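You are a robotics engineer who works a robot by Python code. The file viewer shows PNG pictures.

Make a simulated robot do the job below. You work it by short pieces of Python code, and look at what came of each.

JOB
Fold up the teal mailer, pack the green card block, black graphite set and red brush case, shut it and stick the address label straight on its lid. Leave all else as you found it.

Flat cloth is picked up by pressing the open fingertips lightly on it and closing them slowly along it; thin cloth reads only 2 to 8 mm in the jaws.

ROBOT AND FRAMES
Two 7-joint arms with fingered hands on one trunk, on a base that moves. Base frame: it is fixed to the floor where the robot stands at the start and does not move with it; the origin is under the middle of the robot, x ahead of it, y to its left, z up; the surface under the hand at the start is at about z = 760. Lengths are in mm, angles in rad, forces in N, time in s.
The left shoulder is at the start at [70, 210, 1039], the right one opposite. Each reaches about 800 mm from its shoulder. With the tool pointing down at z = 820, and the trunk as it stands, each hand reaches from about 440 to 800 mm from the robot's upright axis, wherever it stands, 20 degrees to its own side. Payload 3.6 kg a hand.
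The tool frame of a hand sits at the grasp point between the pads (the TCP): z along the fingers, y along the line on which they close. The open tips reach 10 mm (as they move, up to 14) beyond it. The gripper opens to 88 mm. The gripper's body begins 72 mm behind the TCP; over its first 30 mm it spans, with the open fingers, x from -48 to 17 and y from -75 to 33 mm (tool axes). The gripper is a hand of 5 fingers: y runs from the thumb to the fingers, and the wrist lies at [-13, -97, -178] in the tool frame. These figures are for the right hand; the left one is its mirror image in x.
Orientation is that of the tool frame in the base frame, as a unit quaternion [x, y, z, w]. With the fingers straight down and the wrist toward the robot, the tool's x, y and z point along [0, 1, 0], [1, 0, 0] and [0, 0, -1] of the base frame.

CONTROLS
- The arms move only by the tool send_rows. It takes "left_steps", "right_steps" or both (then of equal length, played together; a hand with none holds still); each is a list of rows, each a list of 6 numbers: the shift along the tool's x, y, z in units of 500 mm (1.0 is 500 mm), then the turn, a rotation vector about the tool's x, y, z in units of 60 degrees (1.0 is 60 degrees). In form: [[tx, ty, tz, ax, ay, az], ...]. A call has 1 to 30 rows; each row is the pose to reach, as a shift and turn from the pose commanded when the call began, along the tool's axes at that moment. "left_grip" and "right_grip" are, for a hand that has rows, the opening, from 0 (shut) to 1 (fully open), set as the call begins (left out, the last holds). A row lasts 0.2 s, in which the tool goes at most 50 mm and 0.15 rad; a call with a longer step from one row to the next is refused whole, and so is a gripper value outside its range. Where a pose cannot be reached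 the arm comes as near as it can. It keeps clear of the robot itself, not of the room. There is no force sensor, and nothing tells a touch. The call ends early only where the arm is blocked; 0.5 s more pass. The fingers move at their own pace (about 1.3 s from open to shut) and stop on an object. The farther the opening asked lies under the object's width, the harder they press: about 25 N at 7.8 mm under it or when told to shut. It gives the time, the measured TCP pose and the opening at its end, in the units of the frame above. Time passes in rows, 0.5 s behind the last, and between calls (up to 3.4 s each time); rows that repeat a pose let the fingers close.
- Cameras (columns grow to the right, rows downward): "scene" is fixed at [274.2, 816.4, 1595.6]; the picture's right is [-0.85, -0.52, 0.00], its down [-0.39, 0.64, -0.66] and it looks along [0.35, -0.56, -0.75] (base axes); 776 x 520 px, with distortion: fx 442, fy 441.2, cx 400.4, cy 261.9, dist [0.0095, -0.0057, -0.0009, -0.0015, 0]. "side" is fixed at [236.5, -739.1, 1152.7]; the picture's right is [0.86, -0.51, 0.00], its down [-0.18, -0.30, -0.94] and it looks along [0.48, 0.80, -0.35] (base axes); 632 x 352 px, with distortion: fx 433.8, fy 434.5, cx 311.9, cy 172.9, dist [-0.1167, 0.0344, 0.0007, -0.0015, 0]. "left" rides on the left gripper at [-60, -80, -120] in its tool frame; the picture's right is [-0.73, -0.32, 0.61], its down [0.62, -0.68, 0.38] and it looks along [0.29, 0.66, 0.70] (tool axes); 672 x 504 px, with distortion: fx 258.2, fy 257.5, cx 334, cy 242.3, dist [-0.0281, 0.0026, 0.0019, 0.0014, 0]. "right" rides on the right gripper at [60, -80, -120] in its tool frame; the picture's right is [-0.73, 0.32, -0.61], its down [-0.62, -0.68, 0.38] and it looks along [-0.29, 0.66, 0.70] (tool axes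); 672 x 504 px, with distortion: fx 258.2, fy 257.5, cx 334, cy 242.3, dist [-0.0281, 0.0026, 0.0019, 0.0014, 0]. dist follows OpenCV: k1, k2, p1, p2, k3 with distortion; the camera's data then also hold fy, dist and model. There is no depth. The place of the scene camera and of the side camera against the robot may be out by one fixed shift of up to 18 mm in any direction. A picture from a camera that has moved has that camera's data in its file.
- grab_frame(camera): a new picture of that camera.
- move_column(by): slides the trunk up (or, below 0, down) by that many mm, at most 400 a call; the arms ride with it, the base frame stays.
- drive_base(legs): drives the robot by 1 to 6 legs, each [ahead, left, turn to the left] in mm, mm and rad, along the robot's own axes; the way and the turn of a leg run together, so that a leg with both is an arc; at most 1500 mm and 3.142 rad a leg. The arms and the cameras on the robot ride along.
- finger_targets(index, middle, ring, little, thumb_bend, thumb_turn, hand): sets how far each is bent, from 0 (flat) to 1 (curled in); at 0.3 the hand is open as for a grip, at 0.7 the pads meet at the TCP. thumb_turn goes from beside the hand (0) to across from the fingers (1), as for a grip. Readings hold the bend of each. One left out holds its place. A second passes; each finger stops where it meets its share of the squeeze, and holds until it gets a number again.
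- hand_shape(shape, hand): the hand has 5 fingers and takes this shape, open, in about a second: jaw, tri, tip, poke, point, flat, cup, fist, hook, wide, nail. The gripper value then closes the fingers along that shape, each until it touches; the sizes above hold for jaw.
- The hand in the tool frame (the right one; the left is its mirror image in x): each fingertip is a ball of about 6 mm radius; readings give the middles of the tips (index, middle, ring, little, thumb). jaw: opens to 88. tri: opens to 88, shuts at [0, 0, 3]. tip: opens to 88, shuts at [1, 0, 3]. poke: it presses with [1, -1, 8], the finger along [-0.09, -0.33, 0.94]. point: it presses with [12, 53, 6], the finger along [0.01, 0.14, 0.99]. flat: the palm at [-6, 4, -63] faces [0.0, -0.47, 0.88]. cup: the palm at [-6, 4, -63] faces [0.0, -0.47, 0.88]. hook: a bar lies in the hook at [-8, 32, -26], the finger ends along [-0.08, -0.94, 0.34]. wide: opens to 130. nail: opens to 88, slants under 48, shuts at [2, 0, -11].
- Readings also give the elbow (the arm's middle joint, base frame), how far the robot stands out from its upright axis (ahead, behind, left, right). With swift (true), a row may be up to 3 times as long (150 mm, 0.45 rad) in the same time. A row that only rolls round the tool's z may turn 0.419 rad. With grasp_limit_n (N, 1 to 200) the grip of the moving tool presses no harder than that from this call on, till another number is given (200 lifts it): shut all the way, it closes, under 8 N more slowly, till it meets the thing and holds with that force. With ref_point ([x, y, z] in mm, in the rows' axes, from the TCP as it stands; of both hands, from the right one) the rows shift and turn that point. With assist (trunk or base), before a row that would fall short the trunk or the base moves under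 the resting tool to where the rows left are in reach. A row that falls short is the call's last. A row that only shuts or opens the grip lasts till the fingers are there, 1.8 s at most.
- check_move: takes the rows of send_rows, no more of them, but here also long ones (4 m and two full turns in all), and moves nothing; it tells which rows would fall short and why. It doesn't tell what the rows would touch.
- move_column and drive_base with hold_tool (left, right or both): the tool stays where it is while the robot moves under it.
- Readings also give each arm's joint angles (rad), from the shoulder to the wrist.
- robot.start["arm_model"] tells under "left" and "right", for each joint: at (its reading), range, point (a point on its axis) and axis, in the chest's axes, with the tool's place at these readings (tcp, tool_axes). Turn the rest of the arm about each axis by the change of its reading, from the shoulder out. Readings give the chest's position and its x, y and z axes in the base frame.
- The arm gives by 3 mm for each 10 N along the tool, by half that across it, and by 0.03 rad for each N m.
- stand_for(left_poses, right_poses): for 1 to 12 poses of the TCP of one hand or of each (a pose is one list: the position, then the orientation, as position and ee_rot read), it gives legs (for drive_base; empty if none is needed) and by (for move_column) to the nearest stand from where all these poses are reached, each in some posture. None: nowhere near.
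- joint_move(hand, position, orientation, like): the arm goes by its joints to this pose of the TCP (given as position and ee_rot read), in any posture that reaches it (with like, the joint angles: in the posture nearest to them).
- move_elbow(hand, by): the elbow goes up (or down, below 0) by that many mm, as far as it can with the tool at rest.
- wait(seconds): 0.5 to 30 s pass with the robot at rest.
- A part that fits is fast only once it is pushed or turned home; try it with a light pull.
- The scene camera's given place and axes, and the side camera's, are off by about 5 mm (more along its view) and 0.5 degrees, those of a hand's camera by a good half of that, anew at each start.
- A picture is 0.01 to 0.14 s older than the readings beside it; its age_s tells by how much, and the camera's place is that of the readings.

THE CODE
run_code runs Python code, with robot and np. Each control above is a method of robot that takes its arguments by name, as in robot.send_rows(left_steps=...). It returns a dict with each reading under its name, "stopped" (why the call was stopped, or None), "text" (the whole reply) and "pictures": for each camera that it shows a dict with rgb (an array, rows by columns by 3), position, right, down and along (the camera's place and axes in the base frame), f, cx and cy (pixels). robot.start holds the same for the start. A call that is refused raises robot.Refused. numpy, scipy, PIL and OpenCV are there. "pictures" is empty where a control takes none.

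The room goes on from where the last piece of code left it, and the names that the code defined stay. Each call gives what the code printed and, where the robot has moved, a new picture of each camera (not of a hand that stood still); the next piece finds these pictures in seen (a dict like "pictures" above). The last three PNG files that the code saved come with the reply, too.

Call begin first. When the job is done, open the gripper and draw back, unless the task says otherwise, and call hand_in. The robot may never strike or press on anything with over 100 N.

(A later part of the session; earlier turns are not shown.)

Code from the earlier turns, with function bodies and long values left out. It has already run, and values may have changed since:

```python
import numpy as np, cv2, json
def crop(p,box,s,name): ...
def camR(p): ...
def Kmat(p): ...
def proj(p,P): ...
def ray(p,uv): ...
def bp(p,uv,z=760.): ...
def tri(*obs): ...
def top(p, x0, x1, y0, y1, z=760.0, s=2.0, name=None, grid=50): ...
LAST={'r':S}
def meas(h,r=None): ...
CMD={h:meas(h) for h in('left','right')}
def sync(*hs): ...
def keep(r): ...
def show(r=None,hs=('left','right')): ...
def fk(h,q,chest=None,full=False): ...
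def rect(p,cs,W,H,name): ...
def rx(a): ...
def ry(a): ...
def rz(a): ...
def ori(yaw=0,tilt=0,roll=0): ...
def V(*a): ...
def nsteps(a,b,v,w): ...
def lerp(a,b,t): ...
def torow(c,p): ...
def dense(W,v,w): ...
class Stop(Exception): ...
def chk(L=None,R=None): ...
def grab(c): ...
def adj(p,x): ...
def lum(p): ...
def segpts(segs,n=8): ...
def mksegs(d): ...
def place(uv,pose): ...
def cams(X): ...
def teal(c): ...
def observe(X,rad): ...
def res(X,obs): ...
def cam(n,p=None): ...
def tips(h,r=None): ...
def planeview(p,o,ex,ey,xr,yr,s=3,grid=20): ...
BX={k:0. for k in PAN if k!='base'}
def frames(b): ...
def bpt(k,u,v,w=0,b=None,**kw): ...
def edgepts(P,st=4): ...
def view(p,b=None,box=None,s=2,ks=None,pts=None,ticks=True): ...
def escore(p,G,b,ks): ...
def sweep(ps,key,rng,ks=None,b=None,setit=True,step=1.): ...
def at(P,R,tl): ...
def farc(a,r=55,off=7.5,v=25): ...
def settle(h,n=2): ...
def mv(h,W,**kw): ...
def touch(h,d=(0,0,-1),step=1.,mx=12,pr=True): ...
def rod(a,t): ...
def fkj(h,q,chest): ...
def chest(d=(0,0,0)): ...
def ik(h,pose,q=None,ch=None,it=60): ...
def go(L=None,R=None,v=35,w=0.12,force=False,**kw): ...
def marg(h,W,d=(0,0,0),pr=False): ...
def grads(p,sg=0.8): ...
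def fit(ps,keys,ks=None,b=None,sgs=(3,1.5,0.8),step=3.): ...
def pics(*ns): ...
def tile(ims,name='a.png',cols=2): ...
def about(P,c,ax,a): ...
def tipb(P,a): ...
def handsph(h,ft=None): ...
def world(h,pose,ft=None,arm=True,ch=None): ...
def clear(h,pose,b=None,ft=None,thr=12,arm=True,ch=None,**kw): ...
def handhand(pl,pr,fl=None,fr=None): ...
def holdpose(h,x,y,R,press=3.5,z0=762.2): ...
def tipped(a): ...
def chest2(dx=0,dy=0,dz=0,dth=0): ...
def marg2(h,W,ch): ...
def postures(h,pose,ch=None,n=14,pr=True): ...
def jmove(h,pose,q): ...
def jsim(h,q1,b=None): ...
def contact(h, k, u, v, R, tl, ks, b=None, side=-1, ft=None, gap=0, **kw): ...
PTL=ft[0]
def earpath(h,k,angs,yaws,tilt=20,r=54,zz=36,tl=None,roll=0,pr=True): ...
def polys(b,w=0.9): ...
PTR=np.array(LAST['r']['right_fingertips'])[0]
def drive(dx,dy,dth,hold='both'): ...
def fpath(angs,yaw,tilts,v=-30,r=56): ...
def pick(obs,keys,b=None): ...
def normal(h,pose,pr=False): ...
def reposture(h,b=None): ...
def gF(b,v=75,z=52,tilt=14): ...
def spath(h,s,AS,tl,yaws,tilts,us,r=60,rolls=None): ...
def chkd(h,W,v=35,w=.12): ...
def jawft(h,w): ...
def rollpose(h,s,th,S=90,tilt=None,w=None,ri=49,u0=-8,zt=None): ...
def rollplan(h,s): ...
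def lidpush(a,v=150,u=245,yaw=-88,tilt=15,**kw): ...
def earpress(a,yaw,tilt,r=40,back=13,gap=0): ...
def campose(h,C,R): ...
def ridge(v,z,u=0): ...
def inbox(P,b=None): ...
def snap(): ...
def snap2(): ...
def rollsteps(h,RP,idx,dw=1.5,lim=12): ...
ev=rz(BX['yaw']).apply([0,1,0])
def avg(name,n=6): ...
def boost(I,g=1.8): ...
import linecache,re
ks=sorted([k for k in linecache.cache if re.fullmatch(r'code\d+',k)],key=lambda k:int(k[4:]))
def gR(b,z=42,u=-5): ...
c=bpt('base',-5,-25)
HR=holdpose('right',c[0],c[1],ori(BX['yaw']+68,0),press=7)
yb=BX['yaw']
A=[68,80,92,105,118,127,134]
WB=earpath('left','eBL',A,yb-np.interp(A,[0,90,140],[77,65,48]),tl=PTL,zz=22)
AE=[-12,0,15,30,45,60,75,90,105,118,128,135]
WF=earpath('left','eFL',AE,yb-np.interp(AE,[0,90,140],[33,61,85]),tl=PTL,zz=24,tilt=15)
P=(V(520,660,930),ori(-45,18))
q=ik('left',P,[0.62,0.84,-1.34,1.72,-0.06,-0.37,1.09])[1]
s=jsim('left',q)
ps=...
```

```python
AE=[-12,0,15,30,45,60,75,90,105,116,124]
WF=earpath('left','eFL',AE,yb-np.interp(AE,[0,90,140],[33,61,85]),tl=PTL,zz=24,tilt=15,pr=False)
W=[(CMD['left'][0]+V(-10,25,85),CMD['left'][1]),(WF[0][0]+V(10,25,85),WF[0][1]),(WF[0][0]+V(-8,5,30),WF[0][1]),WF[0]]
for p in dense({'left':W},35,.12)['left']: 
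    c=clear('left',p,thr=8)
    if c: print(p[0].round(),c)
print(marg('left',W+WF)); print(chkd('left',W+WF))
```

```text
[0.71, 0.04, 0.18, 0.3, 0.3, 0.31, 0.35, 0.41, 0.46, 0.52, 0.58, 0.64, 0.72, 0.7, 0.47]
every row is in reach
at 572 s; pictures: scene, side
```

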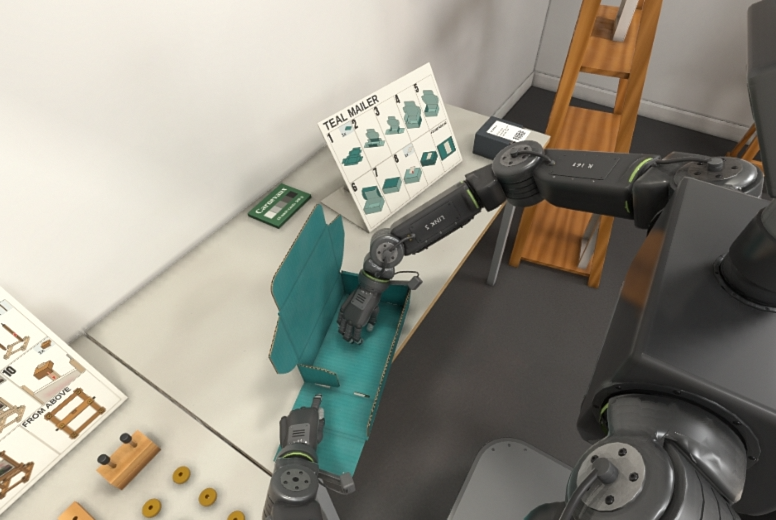

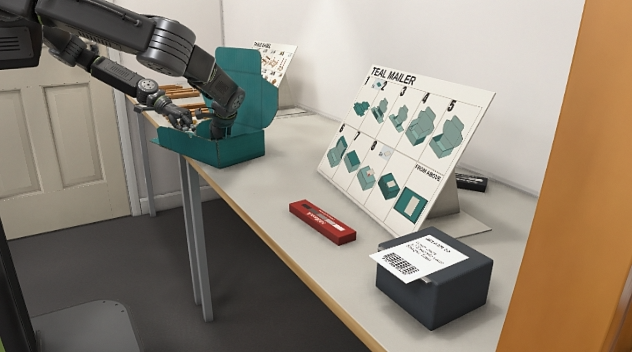

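```python
go(L=W,v=25)
go(L=WF[1:],v=8,w=.06,quiet=False)
pm=pics('right')[0]; b={**BX}; print(sweep([pm],'eFL',(105,140),b=b))
go(L=WF[-2:5:-1],v=12)
ps=pics('left','right'); print(fit(ps,['x','y','yaw'],['base','F','B','lid','SL','IL'],sgs=(1.5,.8)),sweep(ps,'eFL',(70,105)),sweep(ps,'eBL',(75,105)))
tile([view(ps[0],BX,(200,20,560,300),2.6,ks=['eBL','eFL']),view(ps[1],BX,(240,0,500,220),3.5,ks=['eBL','eFL'])])
```

```text
left [534.  573.8 771.8] err [-0.3 -1.6 -1.6] [-0.3 -0.2  0.2] w 80.2 q [ 0.73  0.93 -1.41  1.71  1.55 -0.28 -0.68] elb [ 291.  883. 1055.]
t 581.3 stopped None base [85.0, 442.2, 0.012] chest [85.1, 443.1, 1207.0]
(120.0, 1.21)
{'x': 604.3, 'y': 440.3, 'yaw': 16.7} (81.0, 1.41) (95.0, 1.56)
at 583 s; pictures: scene, left, side, a.png
```

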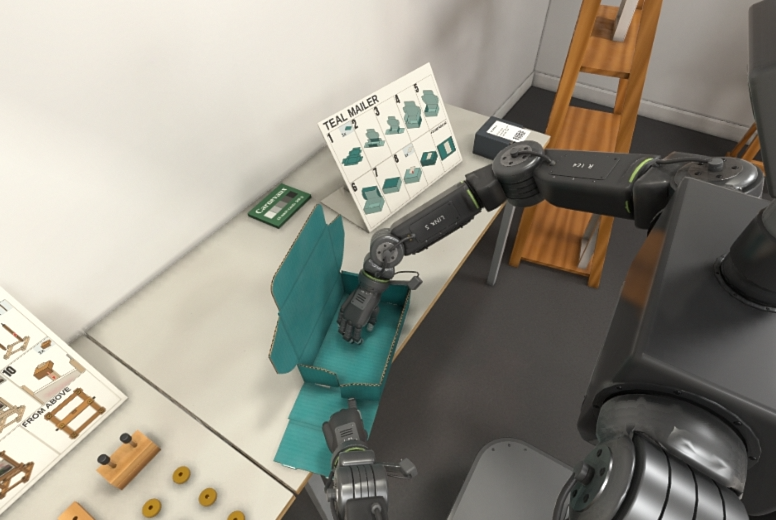

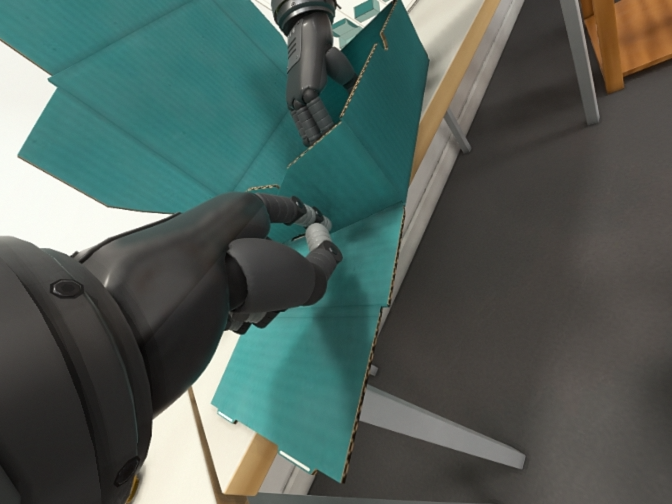

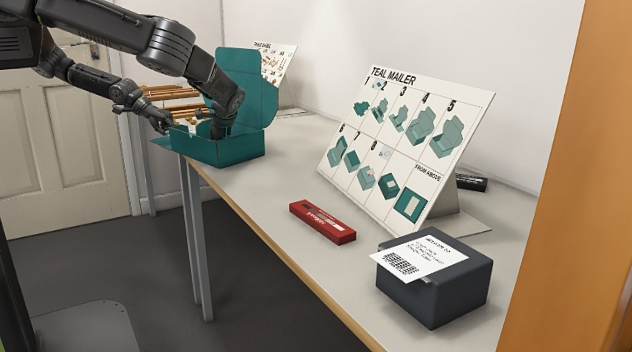

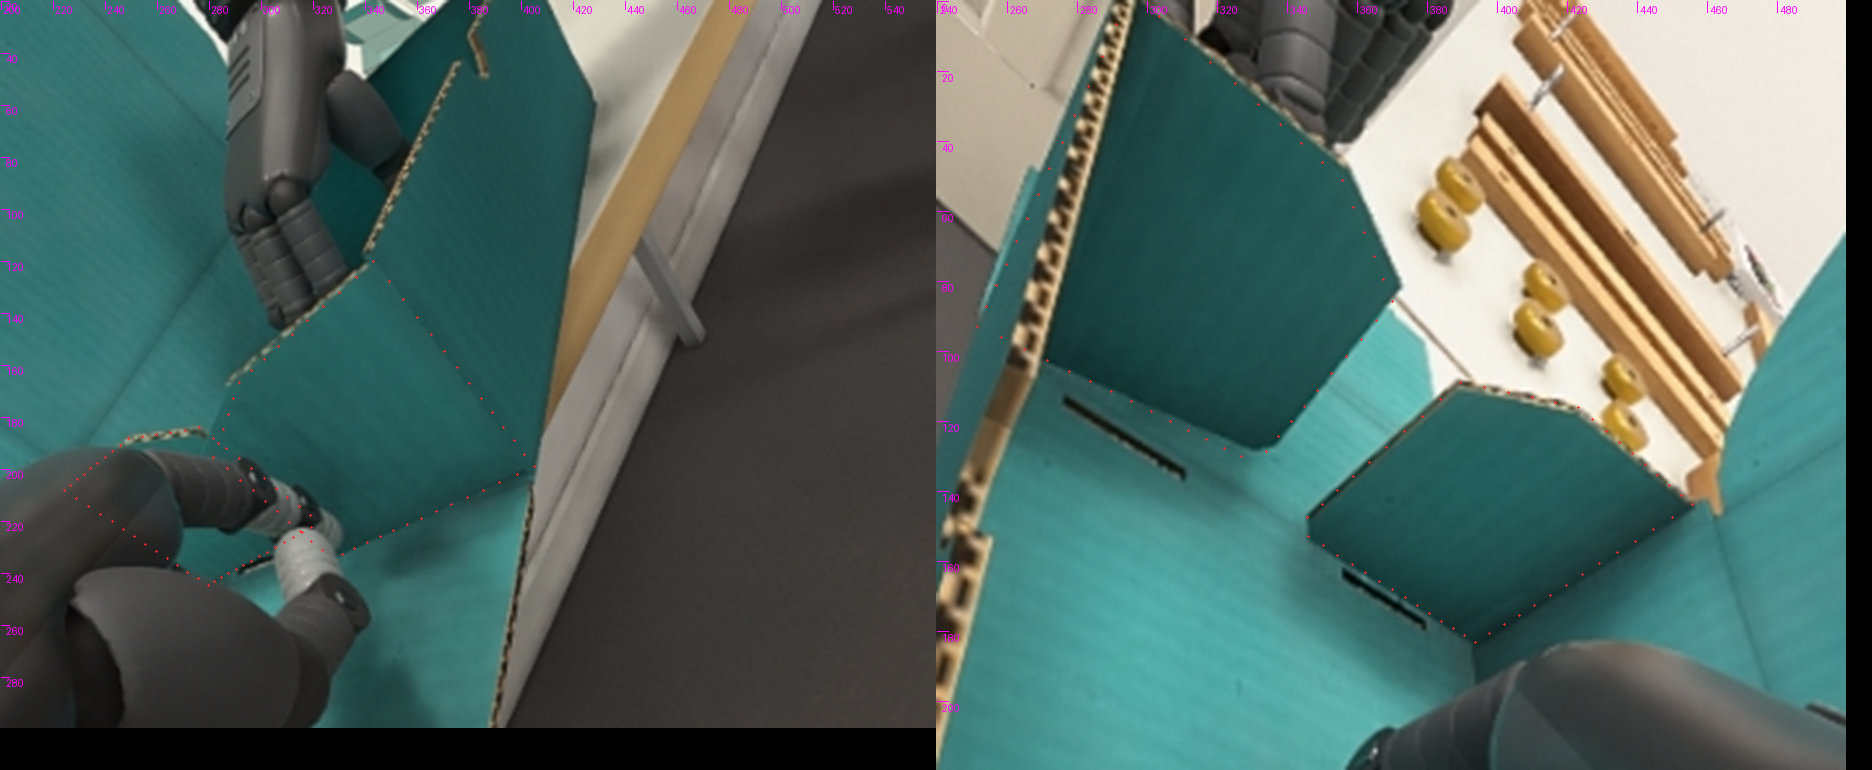

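```python
AE=[75,90,105,116,126,134]
WF=earpath('left','eFL',AE,yb-np.interp(AE,[0,90,140],[33,61,80]),tl=PTL,zz=24,tilt=15)
go(L=WF[1:],v=8,w=.06); go(L=WF[-2::-1],v=12)
go(L=(CMD['left'][0]+V(0,10,70),CMD['left'][1]),v=20)
def inear(k,a,yaw,tilt,zz=44,r=50):
    s=1 if k[-1]=='L' else -1; u=78.5+zz if k[1]=='B' else -77.5-zz
    return at(bpt(k,u,s*(118.5+r),7.2,**{k:a}),ori(yaw,tilt),PTL if s>0 else PTR)
for a in (110,95,76):
    p=inear('eBL',a,yb-55,5,zz=50); print(a,p[0].round(),clear('left',p,thr=10,eBL=min(a,96),eFL=89))
ps=pics('left','right'); print(sweep(ps,'eFL',(70,105)),sweep(ps,'eBL',(75,105)))
tile([view(ps[0],BX,(200,100,560,380),2.6,ks=['eBL','eFL']),view(ps[1],BX,(240,0,500,220),3.5,ks=['eBL','eFL'])])
```

```text
75 [505. 608. 773.] {}
90 [517. 599. 774.] {}
105 [525. 588. 774.] {}
116 [529. 579. 773.] {}
126 [532. 571. 773.] {}
134 [532. 564. 773.] {}
[0.58, 0.64, 0.7, 0.74, 0.78, 0.8]
110 [578. 584. 810.] {'thumb:eBL': 4, 'index:eBL': 5}
95 [570. 595. 810.] {'index:eBL': -5}
76 [564. 610. 810.] {'index:eBL': -3}
(89.0, 1.26) (95.0, 1.56)
at 589 s; pictures: scene, left, side, a.png
```

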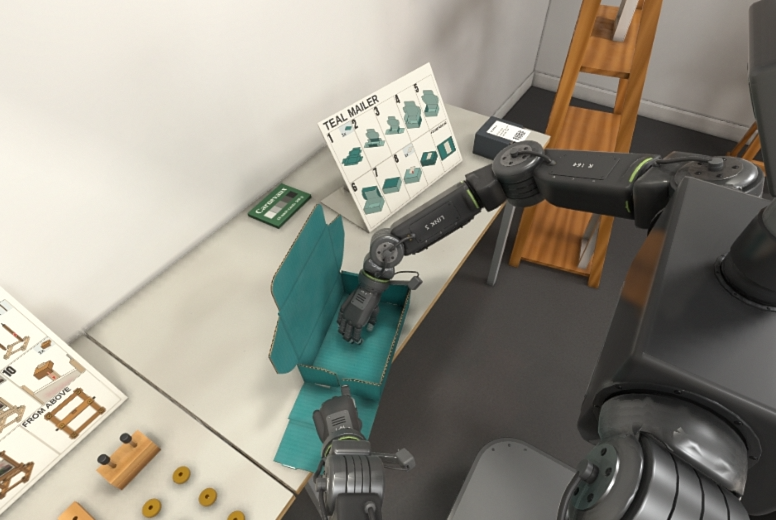

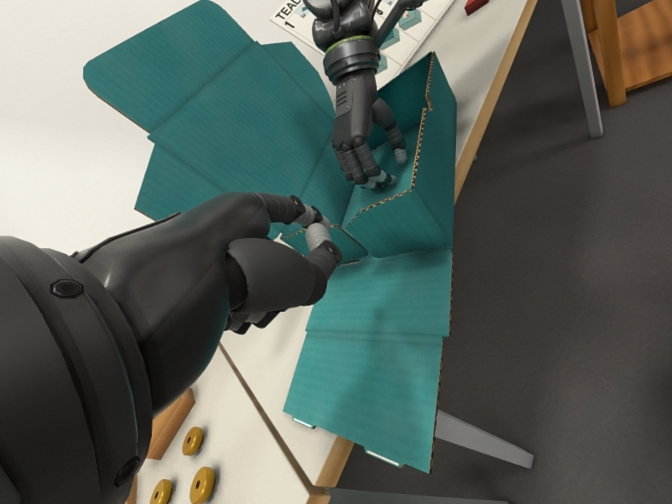

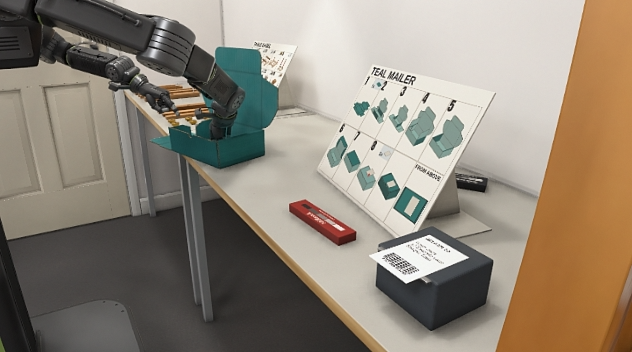

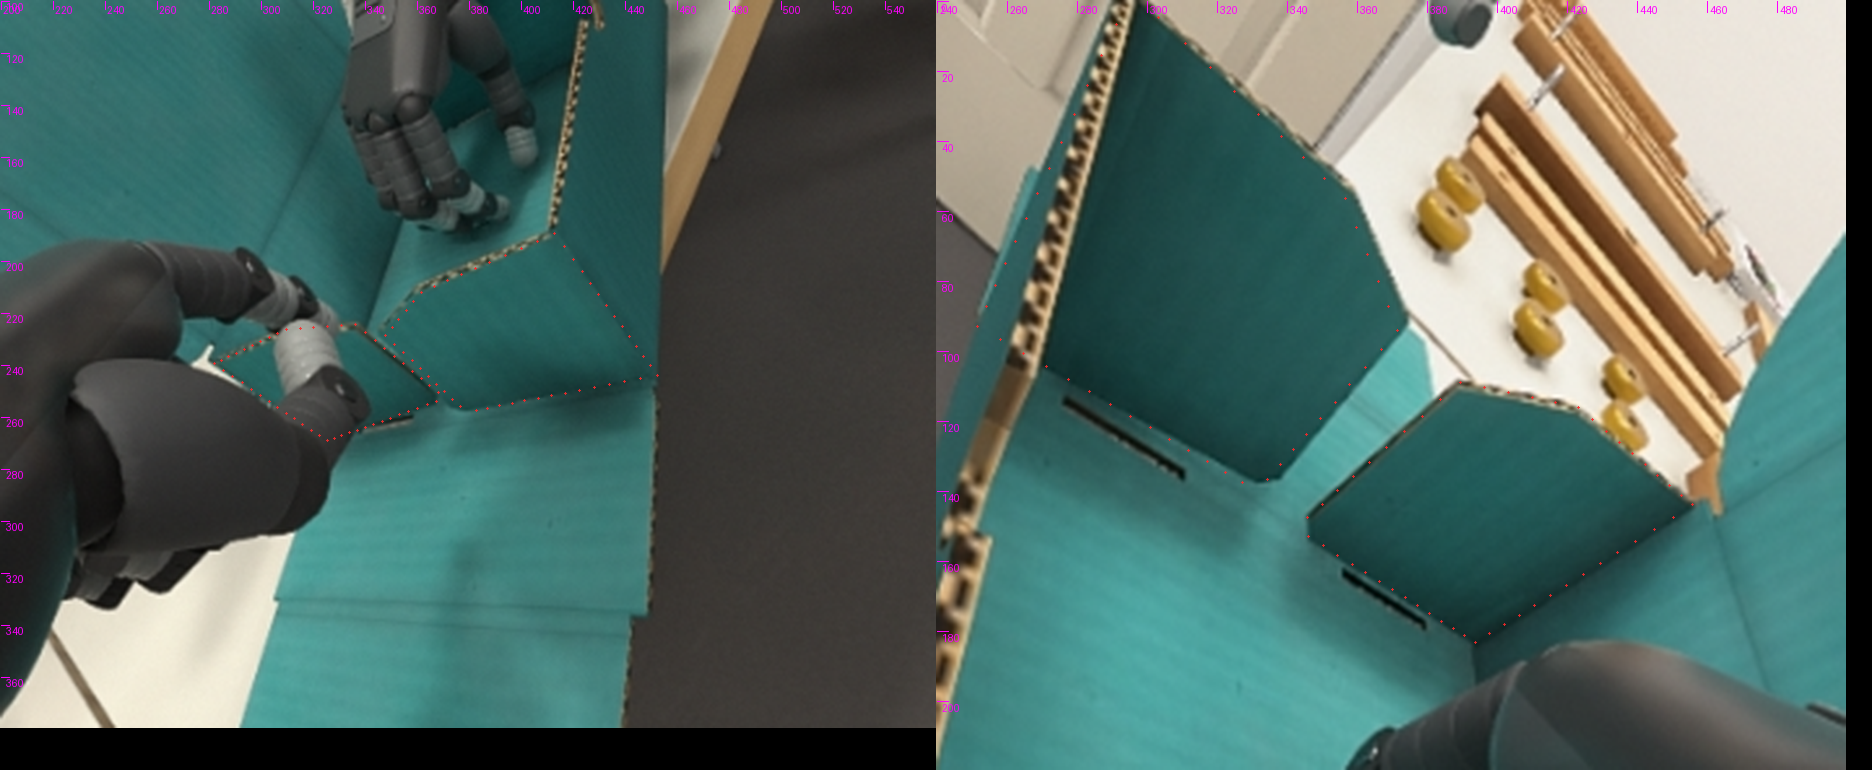

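```python
p0=inear('eBL',118,yb-55,5,zz=53); p1=inear('eBL',82,yb-55,5,zz=53)
print(clear('left',p0,thr=10),handhand(p0,meas('right')))
go(L=[(CMD['left'][0]+V(0,0,15),CMD['left'][1]),(p0[0]+V(0,0,45),p0[1]),p0],v=20)
go(L=p1,v=6); go(L=inear('eBL',108,yb-55,5,zz=53),v=8); go(L=(CMD['left'][0]+V(0,0,50),CMD['left'][1]),v=20)
ps=pics('left','right'); print(sweep(ps,'eFL',(70,105)),sweep(ps,'eBL',(75,105)),sweep(ps,'B',(80,95),ks=['B','eBL','lid'],step=.5))
AS=[-14,0,10,20,32,45,60,75,88]
WS=spath('left',1,AS,PTL,[25,25,27,30,35,45,45,45,45],[50,50,50,50,48,45,38,30,24],[-66,-66,-64,-58,-55,-50,-48,-42,-36])
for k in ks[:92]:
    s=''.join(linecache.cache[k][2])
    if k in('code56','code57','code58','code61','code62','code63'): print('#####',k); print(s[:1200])
```

```text
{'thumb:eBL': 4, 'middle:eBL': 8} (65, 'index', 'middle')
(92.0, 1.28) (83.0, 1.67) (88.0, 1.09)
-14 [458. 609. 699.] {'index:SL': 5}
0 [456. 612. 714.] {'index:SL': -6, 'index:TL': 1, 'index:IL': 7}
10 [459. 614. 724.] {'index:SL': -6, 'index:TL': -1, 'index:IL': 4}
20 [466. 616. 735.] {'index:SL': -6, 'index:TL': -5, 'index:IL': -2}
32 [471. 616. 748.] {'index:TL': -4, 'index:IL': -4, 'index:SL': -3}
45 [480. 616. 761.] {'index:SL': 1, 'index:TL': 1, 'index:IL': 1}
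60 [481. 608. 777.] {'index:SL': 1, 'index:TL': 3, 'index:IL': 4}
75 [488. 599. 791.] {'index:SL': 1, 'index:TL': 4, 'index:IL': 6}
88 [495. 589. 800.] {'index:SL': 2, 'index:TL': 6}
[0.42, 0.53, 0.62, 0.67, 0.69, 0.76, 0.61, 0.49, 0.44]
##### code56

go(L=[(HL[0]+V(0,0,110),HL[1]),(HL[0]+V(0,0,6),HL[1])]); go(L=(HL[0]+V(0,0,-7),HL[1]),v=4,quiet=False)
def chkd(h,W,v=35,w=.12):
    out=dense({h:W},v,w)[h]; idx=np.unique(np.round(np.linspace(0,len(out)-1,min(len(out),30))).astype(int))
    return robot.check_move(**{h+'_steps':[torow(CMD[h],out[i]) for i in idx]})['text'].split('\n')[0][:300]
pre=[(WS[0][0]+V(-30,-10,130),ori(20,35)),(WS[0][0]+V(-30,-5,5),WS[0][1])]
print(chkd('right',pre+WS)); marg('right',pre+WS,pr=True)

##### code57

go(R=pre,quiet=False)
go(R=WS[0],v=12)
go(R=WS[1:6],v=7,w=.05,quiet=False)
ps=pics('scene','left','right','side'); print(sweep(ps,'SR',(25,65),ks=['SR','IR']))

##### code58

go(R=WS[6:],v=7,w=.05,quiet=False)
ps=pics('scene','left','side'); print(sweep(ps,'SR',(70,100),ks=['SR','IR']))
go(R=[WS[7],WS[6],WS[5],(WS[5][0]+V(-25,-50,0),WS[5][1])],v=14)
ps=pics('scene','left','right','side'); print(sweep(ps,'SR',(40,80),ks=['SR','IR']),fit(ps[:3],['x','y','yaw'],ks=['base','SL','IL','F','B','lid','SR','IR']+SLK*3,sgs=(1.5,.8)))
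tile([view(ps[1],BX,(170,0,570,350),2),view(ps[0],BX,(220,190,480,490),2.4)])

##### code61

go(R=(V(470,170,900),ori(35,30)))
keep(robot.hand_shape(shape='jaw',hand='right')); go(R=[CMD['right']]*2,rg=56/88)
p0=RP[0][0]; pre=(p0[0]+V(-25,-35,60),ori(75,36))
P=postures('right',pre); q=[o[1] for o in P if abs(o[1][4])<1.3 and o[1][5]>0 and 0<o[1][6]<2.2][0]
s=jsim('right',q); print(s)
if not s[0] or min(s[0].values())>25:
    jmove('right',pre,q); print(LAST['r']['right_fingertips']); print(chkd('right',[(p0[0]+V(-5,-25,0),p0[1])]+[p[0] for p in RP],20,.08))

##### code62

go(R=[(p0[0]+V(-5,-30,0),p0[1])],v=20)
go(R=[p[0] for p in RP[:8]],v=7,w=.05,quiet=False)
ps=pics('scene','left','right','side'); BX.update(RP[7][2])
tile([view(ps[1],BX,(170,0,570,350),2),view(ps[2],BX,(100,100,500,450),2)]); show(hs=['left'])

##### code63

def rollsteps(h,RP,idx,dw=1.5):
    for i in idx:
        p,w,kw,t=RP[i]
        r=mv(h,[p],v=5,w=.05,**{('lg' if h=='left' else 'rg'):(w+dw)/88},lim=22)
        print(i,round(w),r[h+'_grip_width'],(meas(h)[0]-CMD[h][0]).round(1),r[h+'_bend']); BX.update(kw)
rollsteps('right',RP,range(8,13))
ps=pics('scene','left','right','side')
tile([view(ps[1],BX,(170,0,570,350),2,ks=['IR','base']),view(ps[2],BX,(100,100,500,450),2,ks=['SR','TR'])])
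at 595 s; pictures: scene, left, side
```

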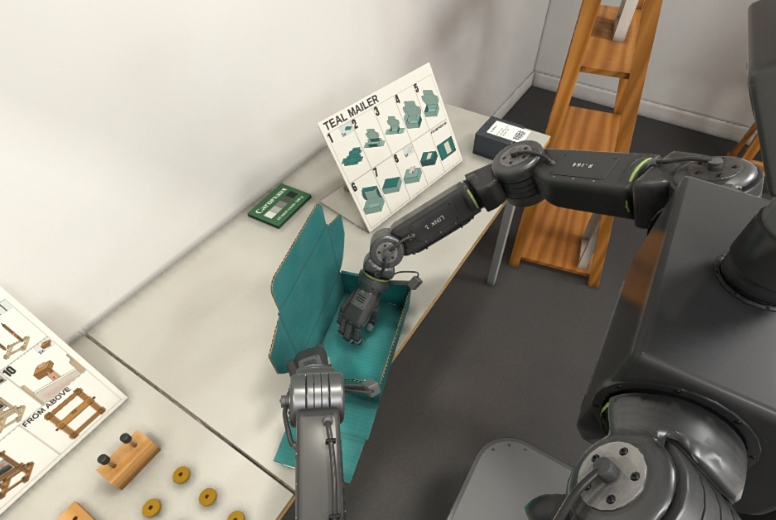

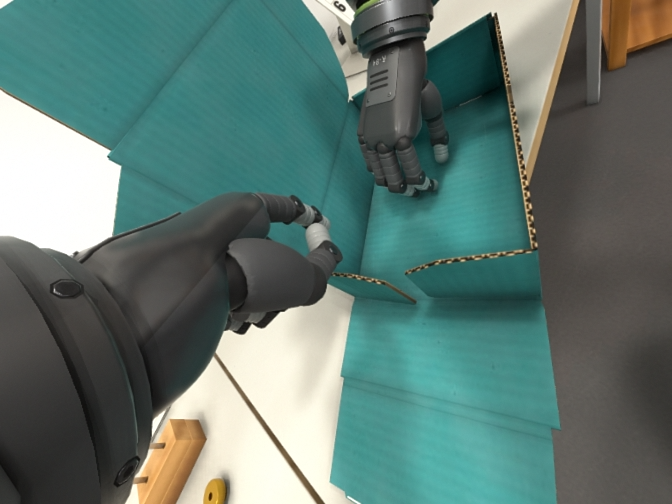

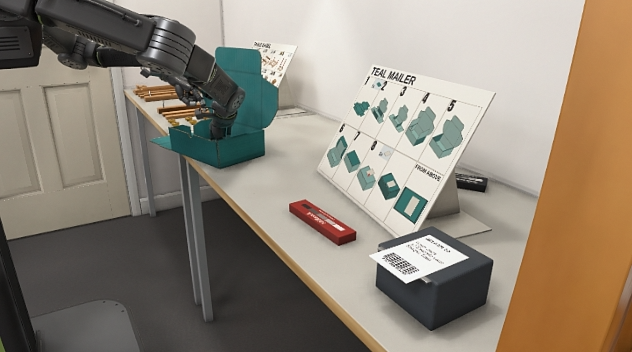

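```python
pre=[(V(470,640,900),ori(-25,20)),(WS[0][0]+V(-40,10,130),ori(-18,35)),(WS[0][0]+V(-40,5,5),WS[0][1])]
for p in dense({'left':pre+[WS[0]]},35,.12)['left']: 
    c=clear('left',p,thr=8)
    if c: print(p[0].round(),c)
print(chkd('left',pre+WS)); print(marg('left',pre+WS))
```

```text
[458. 609. 699.] {'index:SL': 5}
every row is in reach
[0.08, 0.25, 0.52, 0.56, 0.59, 0.6, 0.59, 0.59, 0.48, 0.61, 0.49, 0.44]
at 595 s; pictures: scene, side
```

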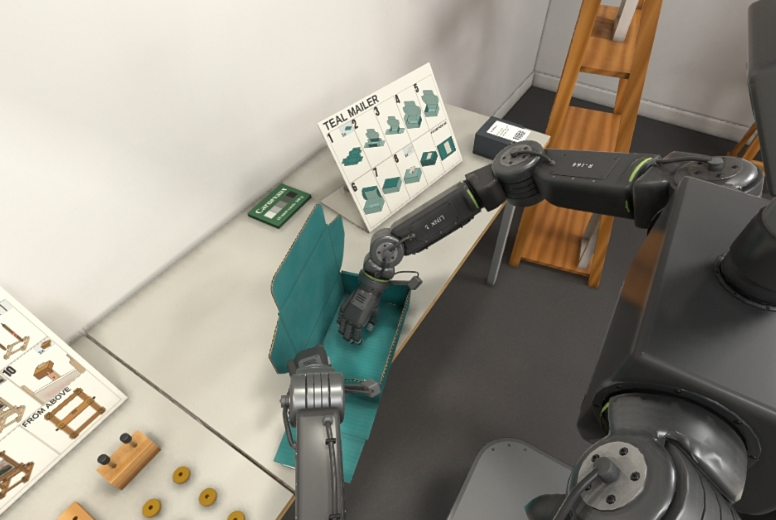

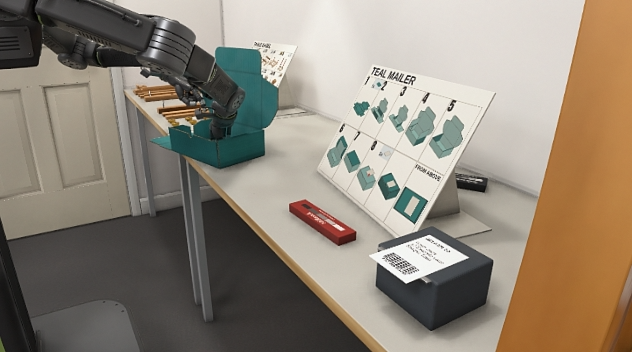

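```python
go(L=pre,quiet=False)
go(L=WS[0],v=12)
go(L=WS[1:7],v=7,w=.05,quiet=False)
ps=pics('scene','left','right'); print(sweep(ps,'SL',(35,75),ks=['SL','IL']),sweep(ps,'eBL',(75,100)))
tile([view(ps[2],BX,(230,0,520,230),3.2),view(ps[0],BX,(220,250,450,500),3)])
```

```text
left [416.3 612.  704.7] err [-1.2 -1.7  0.4] [-0.1  0.   0.1] w 80.2 q [-0.41  0.54 -0.69  1.56 -2.13 -0.82  2.49] elb [ 63. 794. 945.]
t 597.7 stopped None base [85.0, 442.2, 0.012] chest [84.2, 443.1, 1205.3]
left [481.1 608.6 776.7] err [-0.4  0.4 -0.6] [-0.1  0.1 -0. ] w 80.2 q [-0.37  0.67 -0.4   1.91 -1.88 -0.05  2.32] elb [ 84. 834. 966.]
t 602.6 stopped None base [85.1, 442.2, 0.012] chest [84.6, 443.6, 1205.7]
(58.0, 1.44) (85.0, 1.16)
at 603 s; pictures: scene, left, side, a.png
```

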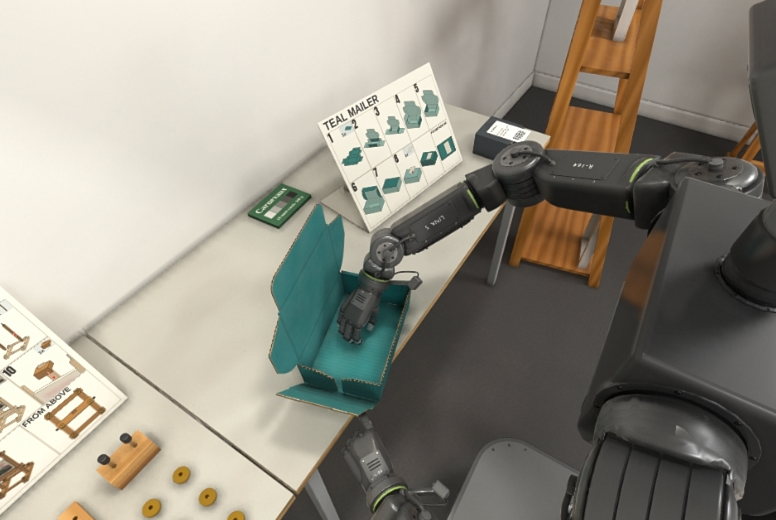

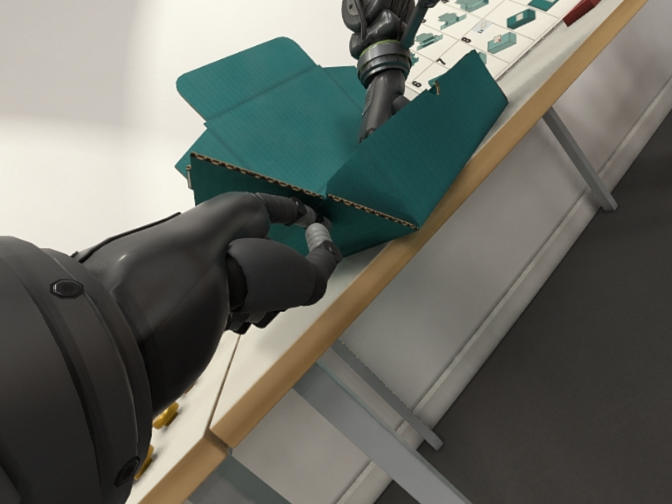

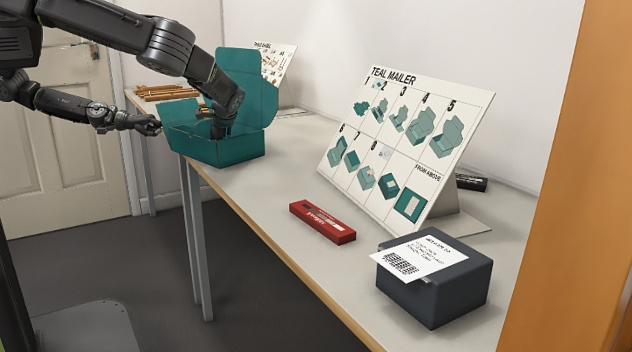

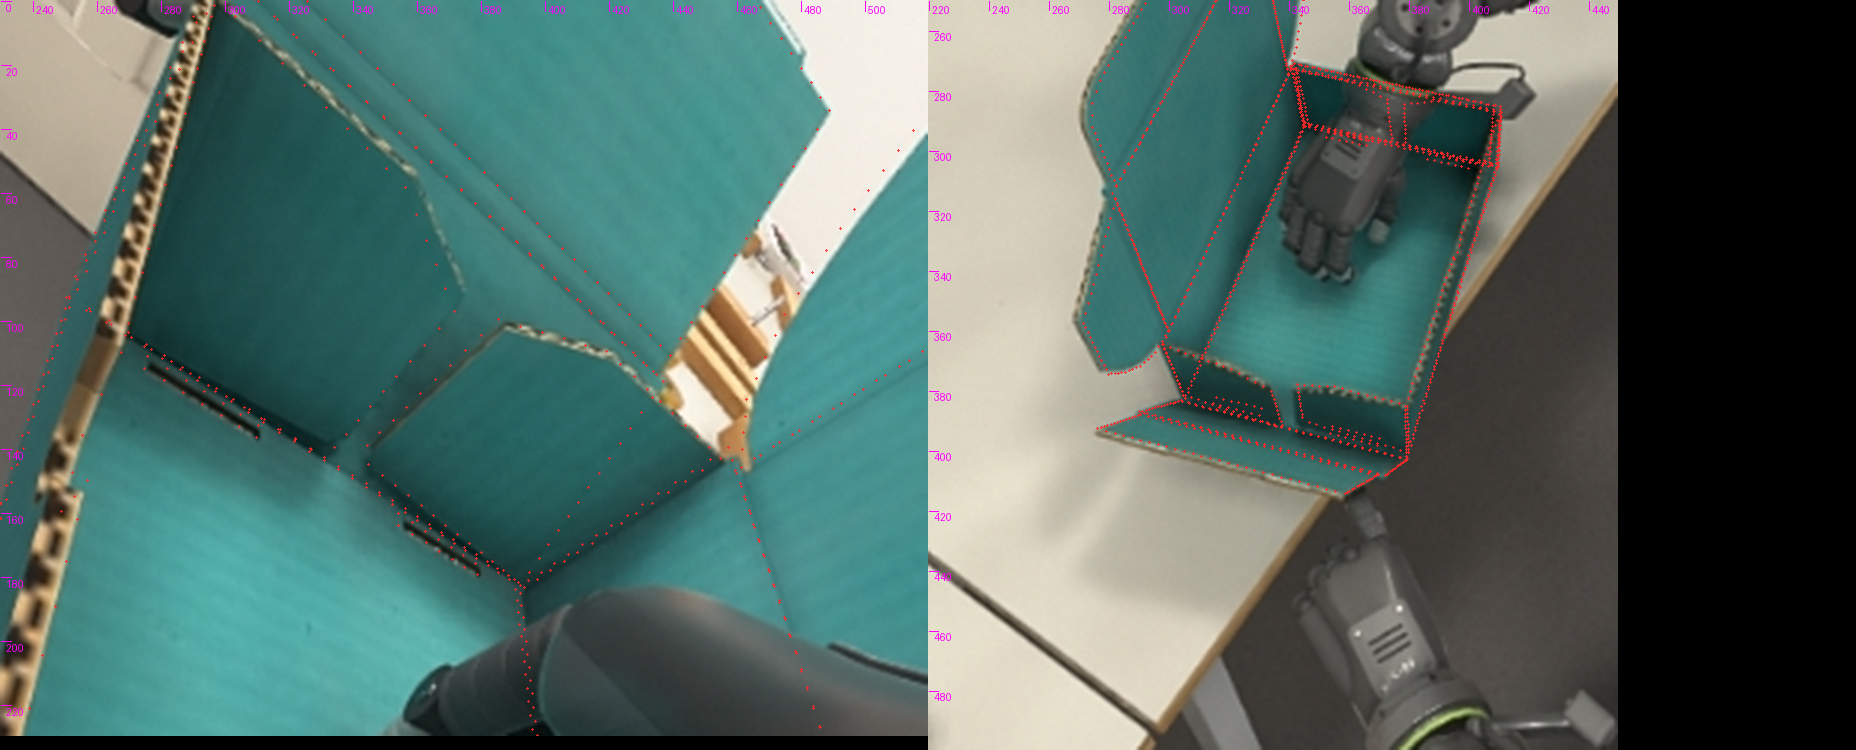

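```python
go(L=WS[7:],v=7,w=.05,quiet=False)
ps=pics('scene','left','right'); print(sweep(ps,'SL',(70,100),ks=['SL','IL']),sweep(ps,'eBL',(75,100)),sweep(ps,'eFL',(75,100)))
im=view(ps[2],BX,(230,0,520,230),3.2)
go(L=[WS[7],WS[6],(WS[6][0]+V(-25,20,-8),WS[6][1]),(WS[6][0]+V(-50,60,0),WS[6][1])],v=14)
ps=pics('scene','left','right'); print(sweep(ps,'SL',(40,80),ks=['SL','IL']),fit(ps,['x','y','yaw','B','F'],ks=['base','SL','IL','F','B','lid','SR'],sgs=(1.5,.8)))
tile([im,view(ps[1],BX,None,1.4)])
RP=rollplan('left',1)
for p,w,kw,t in RP: print(p[0].round(),round(w),round(t),list(kw.values())[:2],clear('left',p,ft=jawft('left',w),thr=4,arm=False,**kw),handhand(p,meas('right'),fl=jawft('left',w))[0])
postures('left',RP[0][0]); postures('left',RP[-1][0]);
```

```text
left [494.8 588.8 799. ] err [-0.  -0.2 -0.8] [0.1 0.2 0.3] w 0.1 q [-0.38  0.16 -0.03  2.09 -2.48  0.75  2.54] elb [ 69. 698. 915.]
t 604.4 stopped None base [85.0, 442.2, 0.012] chest [84.4, 443.1, 1205.3]
(84.0, 1.26) (82.0, 1.11) (82.0, 1.05)
(51.0, 1.42) {'x': 603.8, 'y': 439.8, 'yaw': 16.8, 'B': 87.5, 'F': 88.2}
[525. 673. 825.] 56 42 [44, 0.0] {'middle:IL': -7, 'ring:IL': -6, 'index:IL': -5, 'little:IL': -2} 195
[530. 658. 841.] 56 42 [54, 0.0] {'middle:IL': -4, 'index:IL': -2, 'ring:IL': -2, 'little:IL': 1} 183
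[538. 630. 862.] 56 38 [68, 2.5] {'index:IL': 0, 'middle:IL': 0, 'ring:IL': 1} 159
[548. 597. 873.] 56 34 [80, 7.5] {'index:IL': 0, 'middle:IL': 0, 'ring:IL': 2} 128
[557. 568. 874.] 56 30 [90, 12.5] {'index:IL': 0, 'middle:IL': 0, 'ring:IL': 3} 98
[561. 553. 868.] 56 26 [90, 22.5] {'index:IL': 0, 'middle:IL': 0, 'ring:IL': 3} 80
[565. 541. 856.] 56 24 [90, 32.5] {'index:IL': 0, 'middle:IL': 0, 'ring:IL': 3} 63
[567. 533. 839.] 55 26 [90, 42.5] {'thumb:eFL': -4, 'index:IL': 0, 'middle:IL': 0, 'thumb:SL': 1, 'ring:IL': 3} 51
[568. 532. 831.] 53 17 [90, 50.0] {'thumb:eFL': -6, 'index:IL': 0, 'middle:IL': 0, 'thumb:SL': 1, 'ring:IL': 3} 46
[568. 532. 822.] 49 10 [90, 57.5] {'thumb:eFL': -6, 'index:IL': 0, 'middle:IL': 0, 'thumb:SL': 1, 'ring:IL': 3} 44
[567. 534. 812.] 44 4 [90, 65.0] {'thumb:eFL': -6, 'thumb:SL': 0, 'index:IL': 0, 'middle:IL': 0, 'ring:IL': 2} 41
[566. 537. 804.] 38 3 [90, 71.0] {'thumb:eFL': -6, 'thumb:SL': 0, 'index:IL': 0, 'middle:IL': 0, 'ring:IL': 2} 41
[565. 541. 798.] 30 1 [90, 77.0] {'thumb:eFL': -6, 'thumb:SL': 0, 'index:IL': 0, 'middle:IL': 0, 'ring:IL': 2} 44
[564. 545. 793.] 22 2 [90, 82.5] {'thumb:eFL': -6, 'thumb:SL': 0, 'index:IL': 0, 'middle:IL': 0, 'ring:IL': 1} 49
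[563. 548. 790.] 14 0 [90, 87.0] {'thumb:eFL': -5, 'thumb:SL': 0, 'index:IL': 0, 'middle:IL': 0, 'ring:IL': 1, 'little:IL': 3} 52
[562. 551. 789.] 9 -1 [90, 90.0] {'thumb:eFL': -6, 'thumb:SL': 0, 'index:IL': 0, 'ring:IL': 0, 'middle:IL': 0, 'little:IL': 2} 55
left 0.46 [ 0.9   1.07 -1.7   1.36  0.14  0.95  0.77] elb [ 279.  911. 1097.]
left 0.45 [ 0.54  1.04 -1.15  1.36 -0.22  0.96  1.  ] elb [ 247.  907. 1061.]
left 0.31 [ 0.18  0.84 -0.48  1.36  2.39 -1.11 -1.83] elb [ 210.  875. 1000.]
left 0.21 [ 1.23  1.   -2.22  1.36 -2.66 -1.01 -2.59] elb [ 315.  902. 1129.]
left 0.82 [ 1.12  0.72 -1.7   1.57  1.56 -0.6  -0.58] elb [ 369.  838. 1095.]
left 0.47 [ 0.87  0.71 -1.34  1.57 -1.74  0.79  2.53] elb [ 343.  836. 1051.]
left 0.44 [ 1.1   0.72 -1.68  1.57 -1.59  0.61  2.56] elb [ 368.  838. 1092.]
left 0.34 [ 1.47  0.61 -2.23  1.57 -1.14  0.29  2.41] elb [ 409.  814. 1162.]
at 608 s; pictures: scene, left, side, a.png
```

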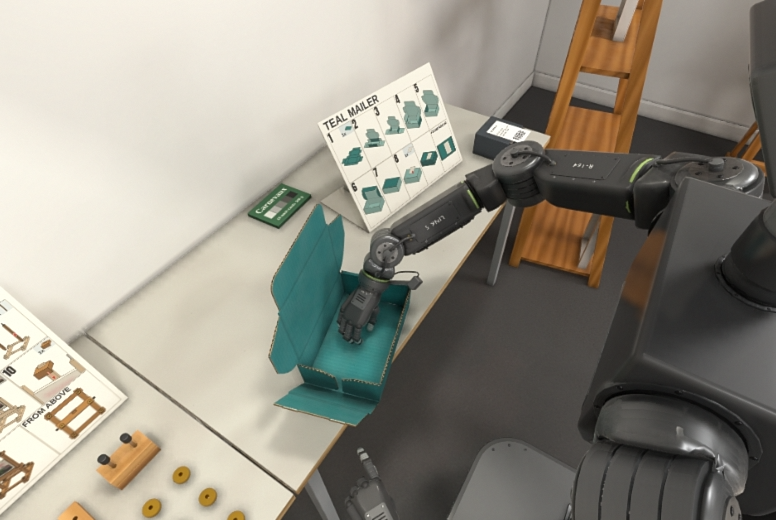

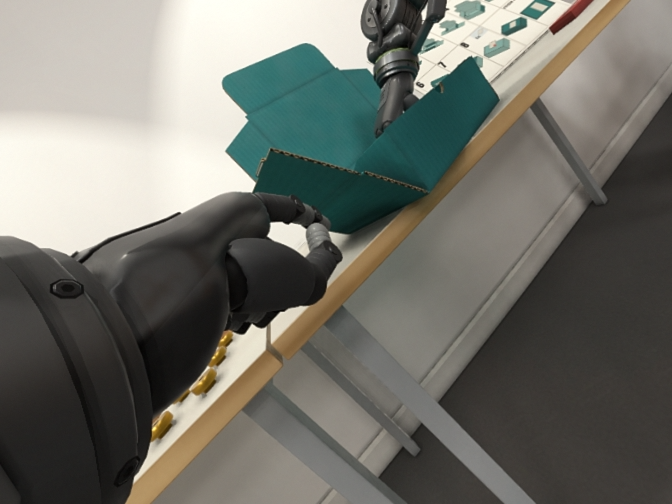

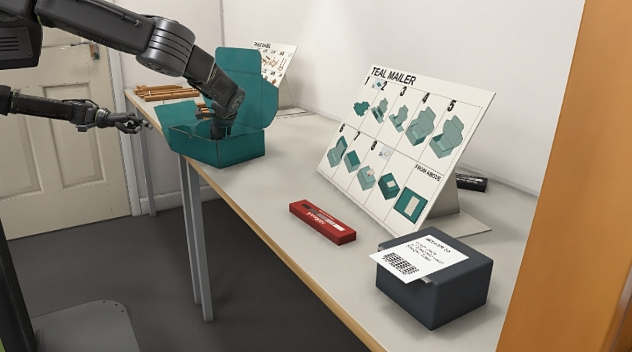

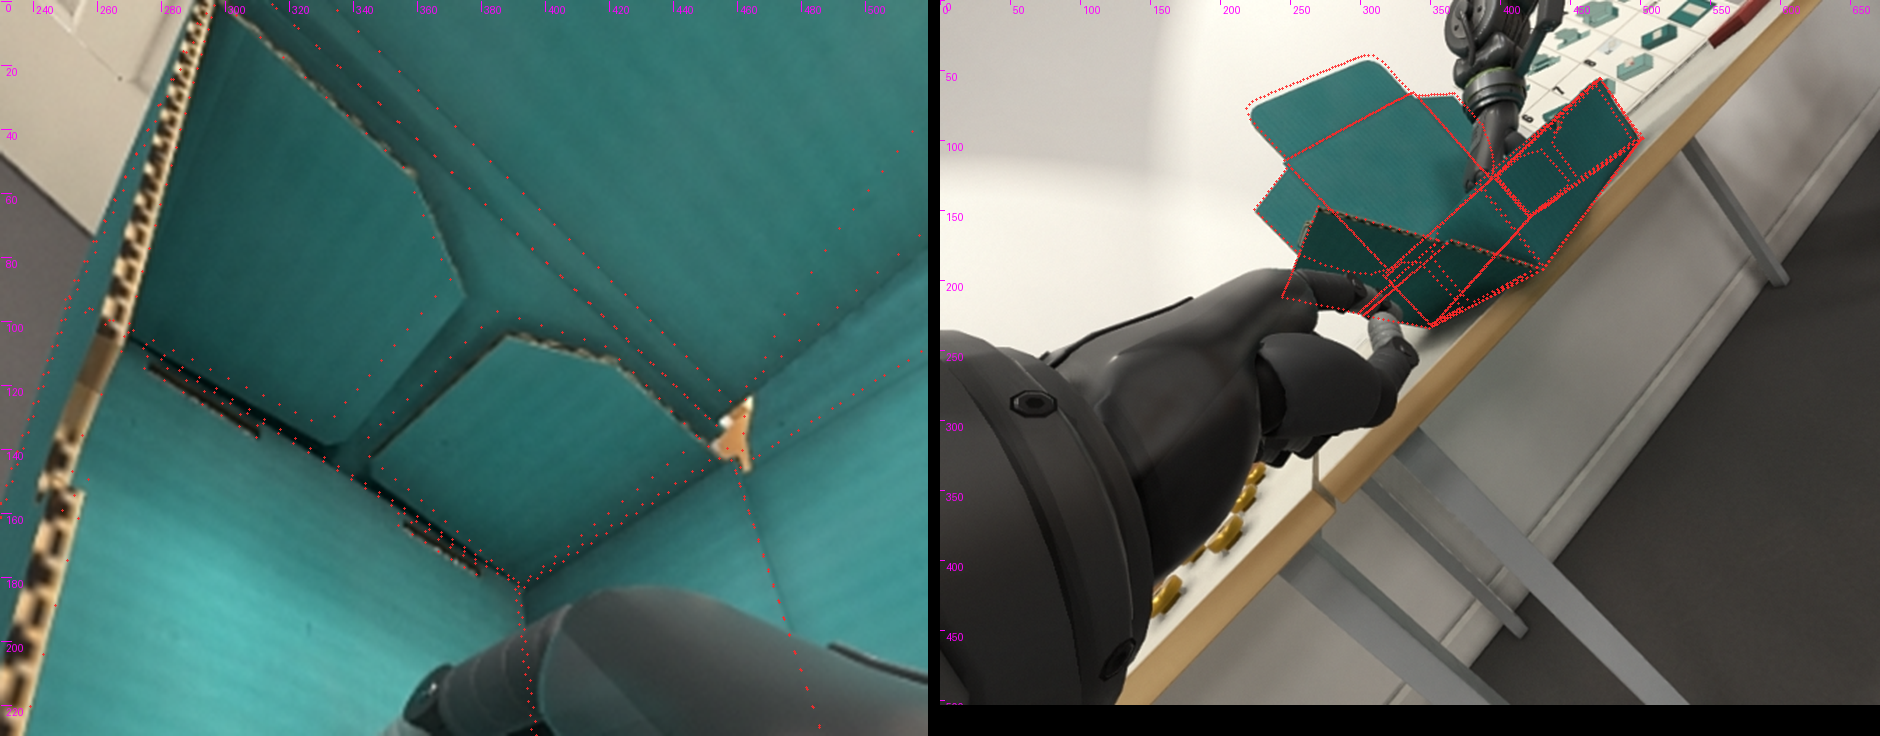

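```python
BX.update(eFL=89,eBL=89)
go(L=(V(450,720,900),ori(-35,30)))
keep(robot.hand_shape(shape='jaw',hand='left')); go(L=[CMD['left']]*2,lg=56/88)
p0=RP[0][0]; pre=(p0[0]+V(-25,35,60),ori(-73,36))
P=postures('left',pre); q=[o[1] for o in P if abs(o[1][4])<1.3 and o[1][5]>0 and 0<o[1][6]<2.2][0]
s=jsim('left',q); print(q.round(2),s)
if not s[0] or min(s[0].values())>25:
    jmove('left',pre,q); print(LAST['r']['left_fingertips']); print(chkd('left',[(p0[0]+V(-5,25,0),p0[1])]+[p[0] for p in RP],20,.08))
```

```text
left 0.56 [ 1.07  1.31 -1.75  1.63 -0.03  0.86  0.97] elb [ 235.  945. 1152.]
left 0.54 [ 0.61  1.3  -1.19  1.63 -0.24  0.87  1.13] elb [ 216.  944. 1126.]
left 0.37 [ 0.03  1.05 -0.31  1.63  2.37 -1.04 -1.65] elb [ 178.  917. 1048.]
left 0.02 [ 1.6   1.22 -2.44  1.63 -2.84 -0.88 -2.42] elb [ 269.  938. 1189.]
[ 1.07  1.31 -1.75  1.63 -0.03  0.86  0.97] ({'middle:IL': -6, 'ring:IL': -6, 'little:IL': -6, 'index:IL': -4}, array([448., 635., 855.]), array([500., 721., 901.]))
at 612 s; pictures: scene, left, side
```

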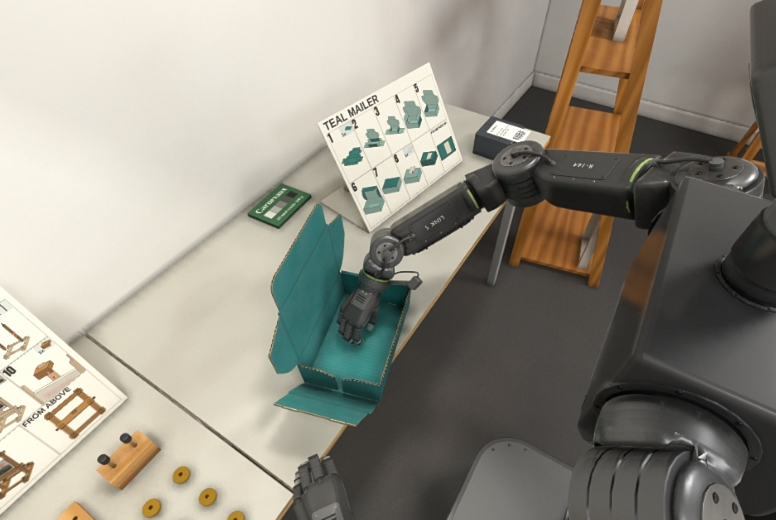

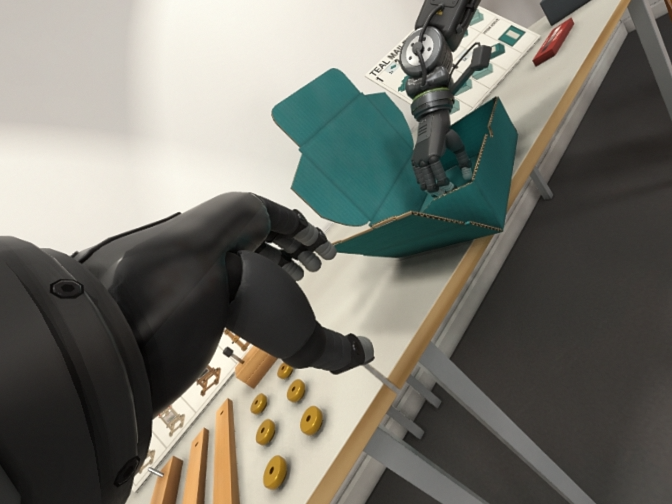

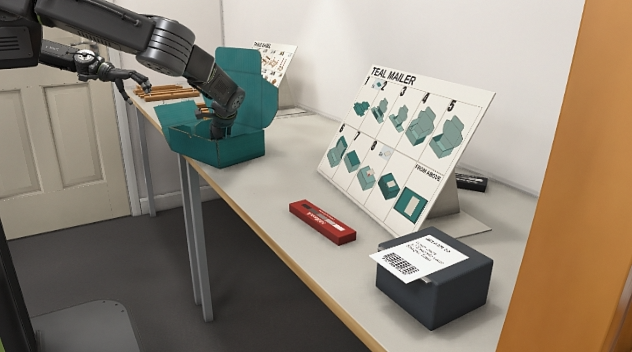

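```python
for P in [(V(470,800,960),ori(-50,33)),(V(480,760,990),ori(-55,33)),(V(520,800,990),ori(-60,36))]:
    q=ik('left',P,[1.07,1.31,-1.75,1.63,-0.03,0.86,0.97]); print(round(q[0],2),q[1].round(2),jsim('left',q[1]))
print(LAST['r']['left_joint angles'])
```

```text
0.6 [ 1.04  1.75 -1.63  1.92  0.06  0.65  1.07] ({'index:IL': 24, 'middle:IL': 24, 'ring:IL': 28, 'little:IL': 38}, array([448., 657., 896.]), array([470., 800., 960.]))
0.51 [ 1.13  1.72 -1.6   2.   -0.13  0.62  1.3 ] ({'index:IL': 37, 'middle:IL': 38, 'ring:IL': 43, 'thumb:IL': 45}, array([448., 646., 901.]), array([480., 760., 990.]))
0.52 [ 1.18  1.57 -1.6   1.67 -0.1   0.89  1.27] ({'index:IL': 20, 'middle:IL': 22, 'ring:IL': 26, 'little:IL': 37}, array([448., 670., 890.]), array([520., 800., 990.]))
[-0.937, 1.117, 0.33, 2.236, -1.272, 0.161, 2.154]
at 612 s; pictures: none, as the robot has not moved
```

```python
go(L=(V(460,760,980),ori(-35,30)))
P=(V(480,760,990),ori(-55,33)); q=ik('left',P,[1.13,1.72,-1.6,2.,-0.13,0.62,1.3])[1]; s=jsim('left',q); print(s)
if not s[0] or min(s[0].values())>40:
    jmove('left',P,q)
    W=[(pre[0]+V(0,25,0),pre[1]),(p0[0]+V(-8,32,0),p0[1])]
    for p in dense({'left':W},35,.12)['left']: 
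        c=clear('left',p,thr=8)
        if c: print(p[0].round(),c)
    print(chkd('left',W+[p[0] for p in RP],20,.08))
```

```text
({}, array([455., 623., 982.]), array([481., 760., 990.]))
left [479.9 761.1 990.6] err [-0.1  1.1  0.6] [-0.   0.1  0.1] w 56.5 q [ 0.99  1.74 -1.47  2.01 -0.08  0.61  1.26] elb [ 131.  959. 1219.]
t 616.3 stopped None base [85.0, 442.2, 0.012] chest [83.8, 443.7, 1206.5]
every row is in reach
at 616 s; pictures: scene, left, side
```

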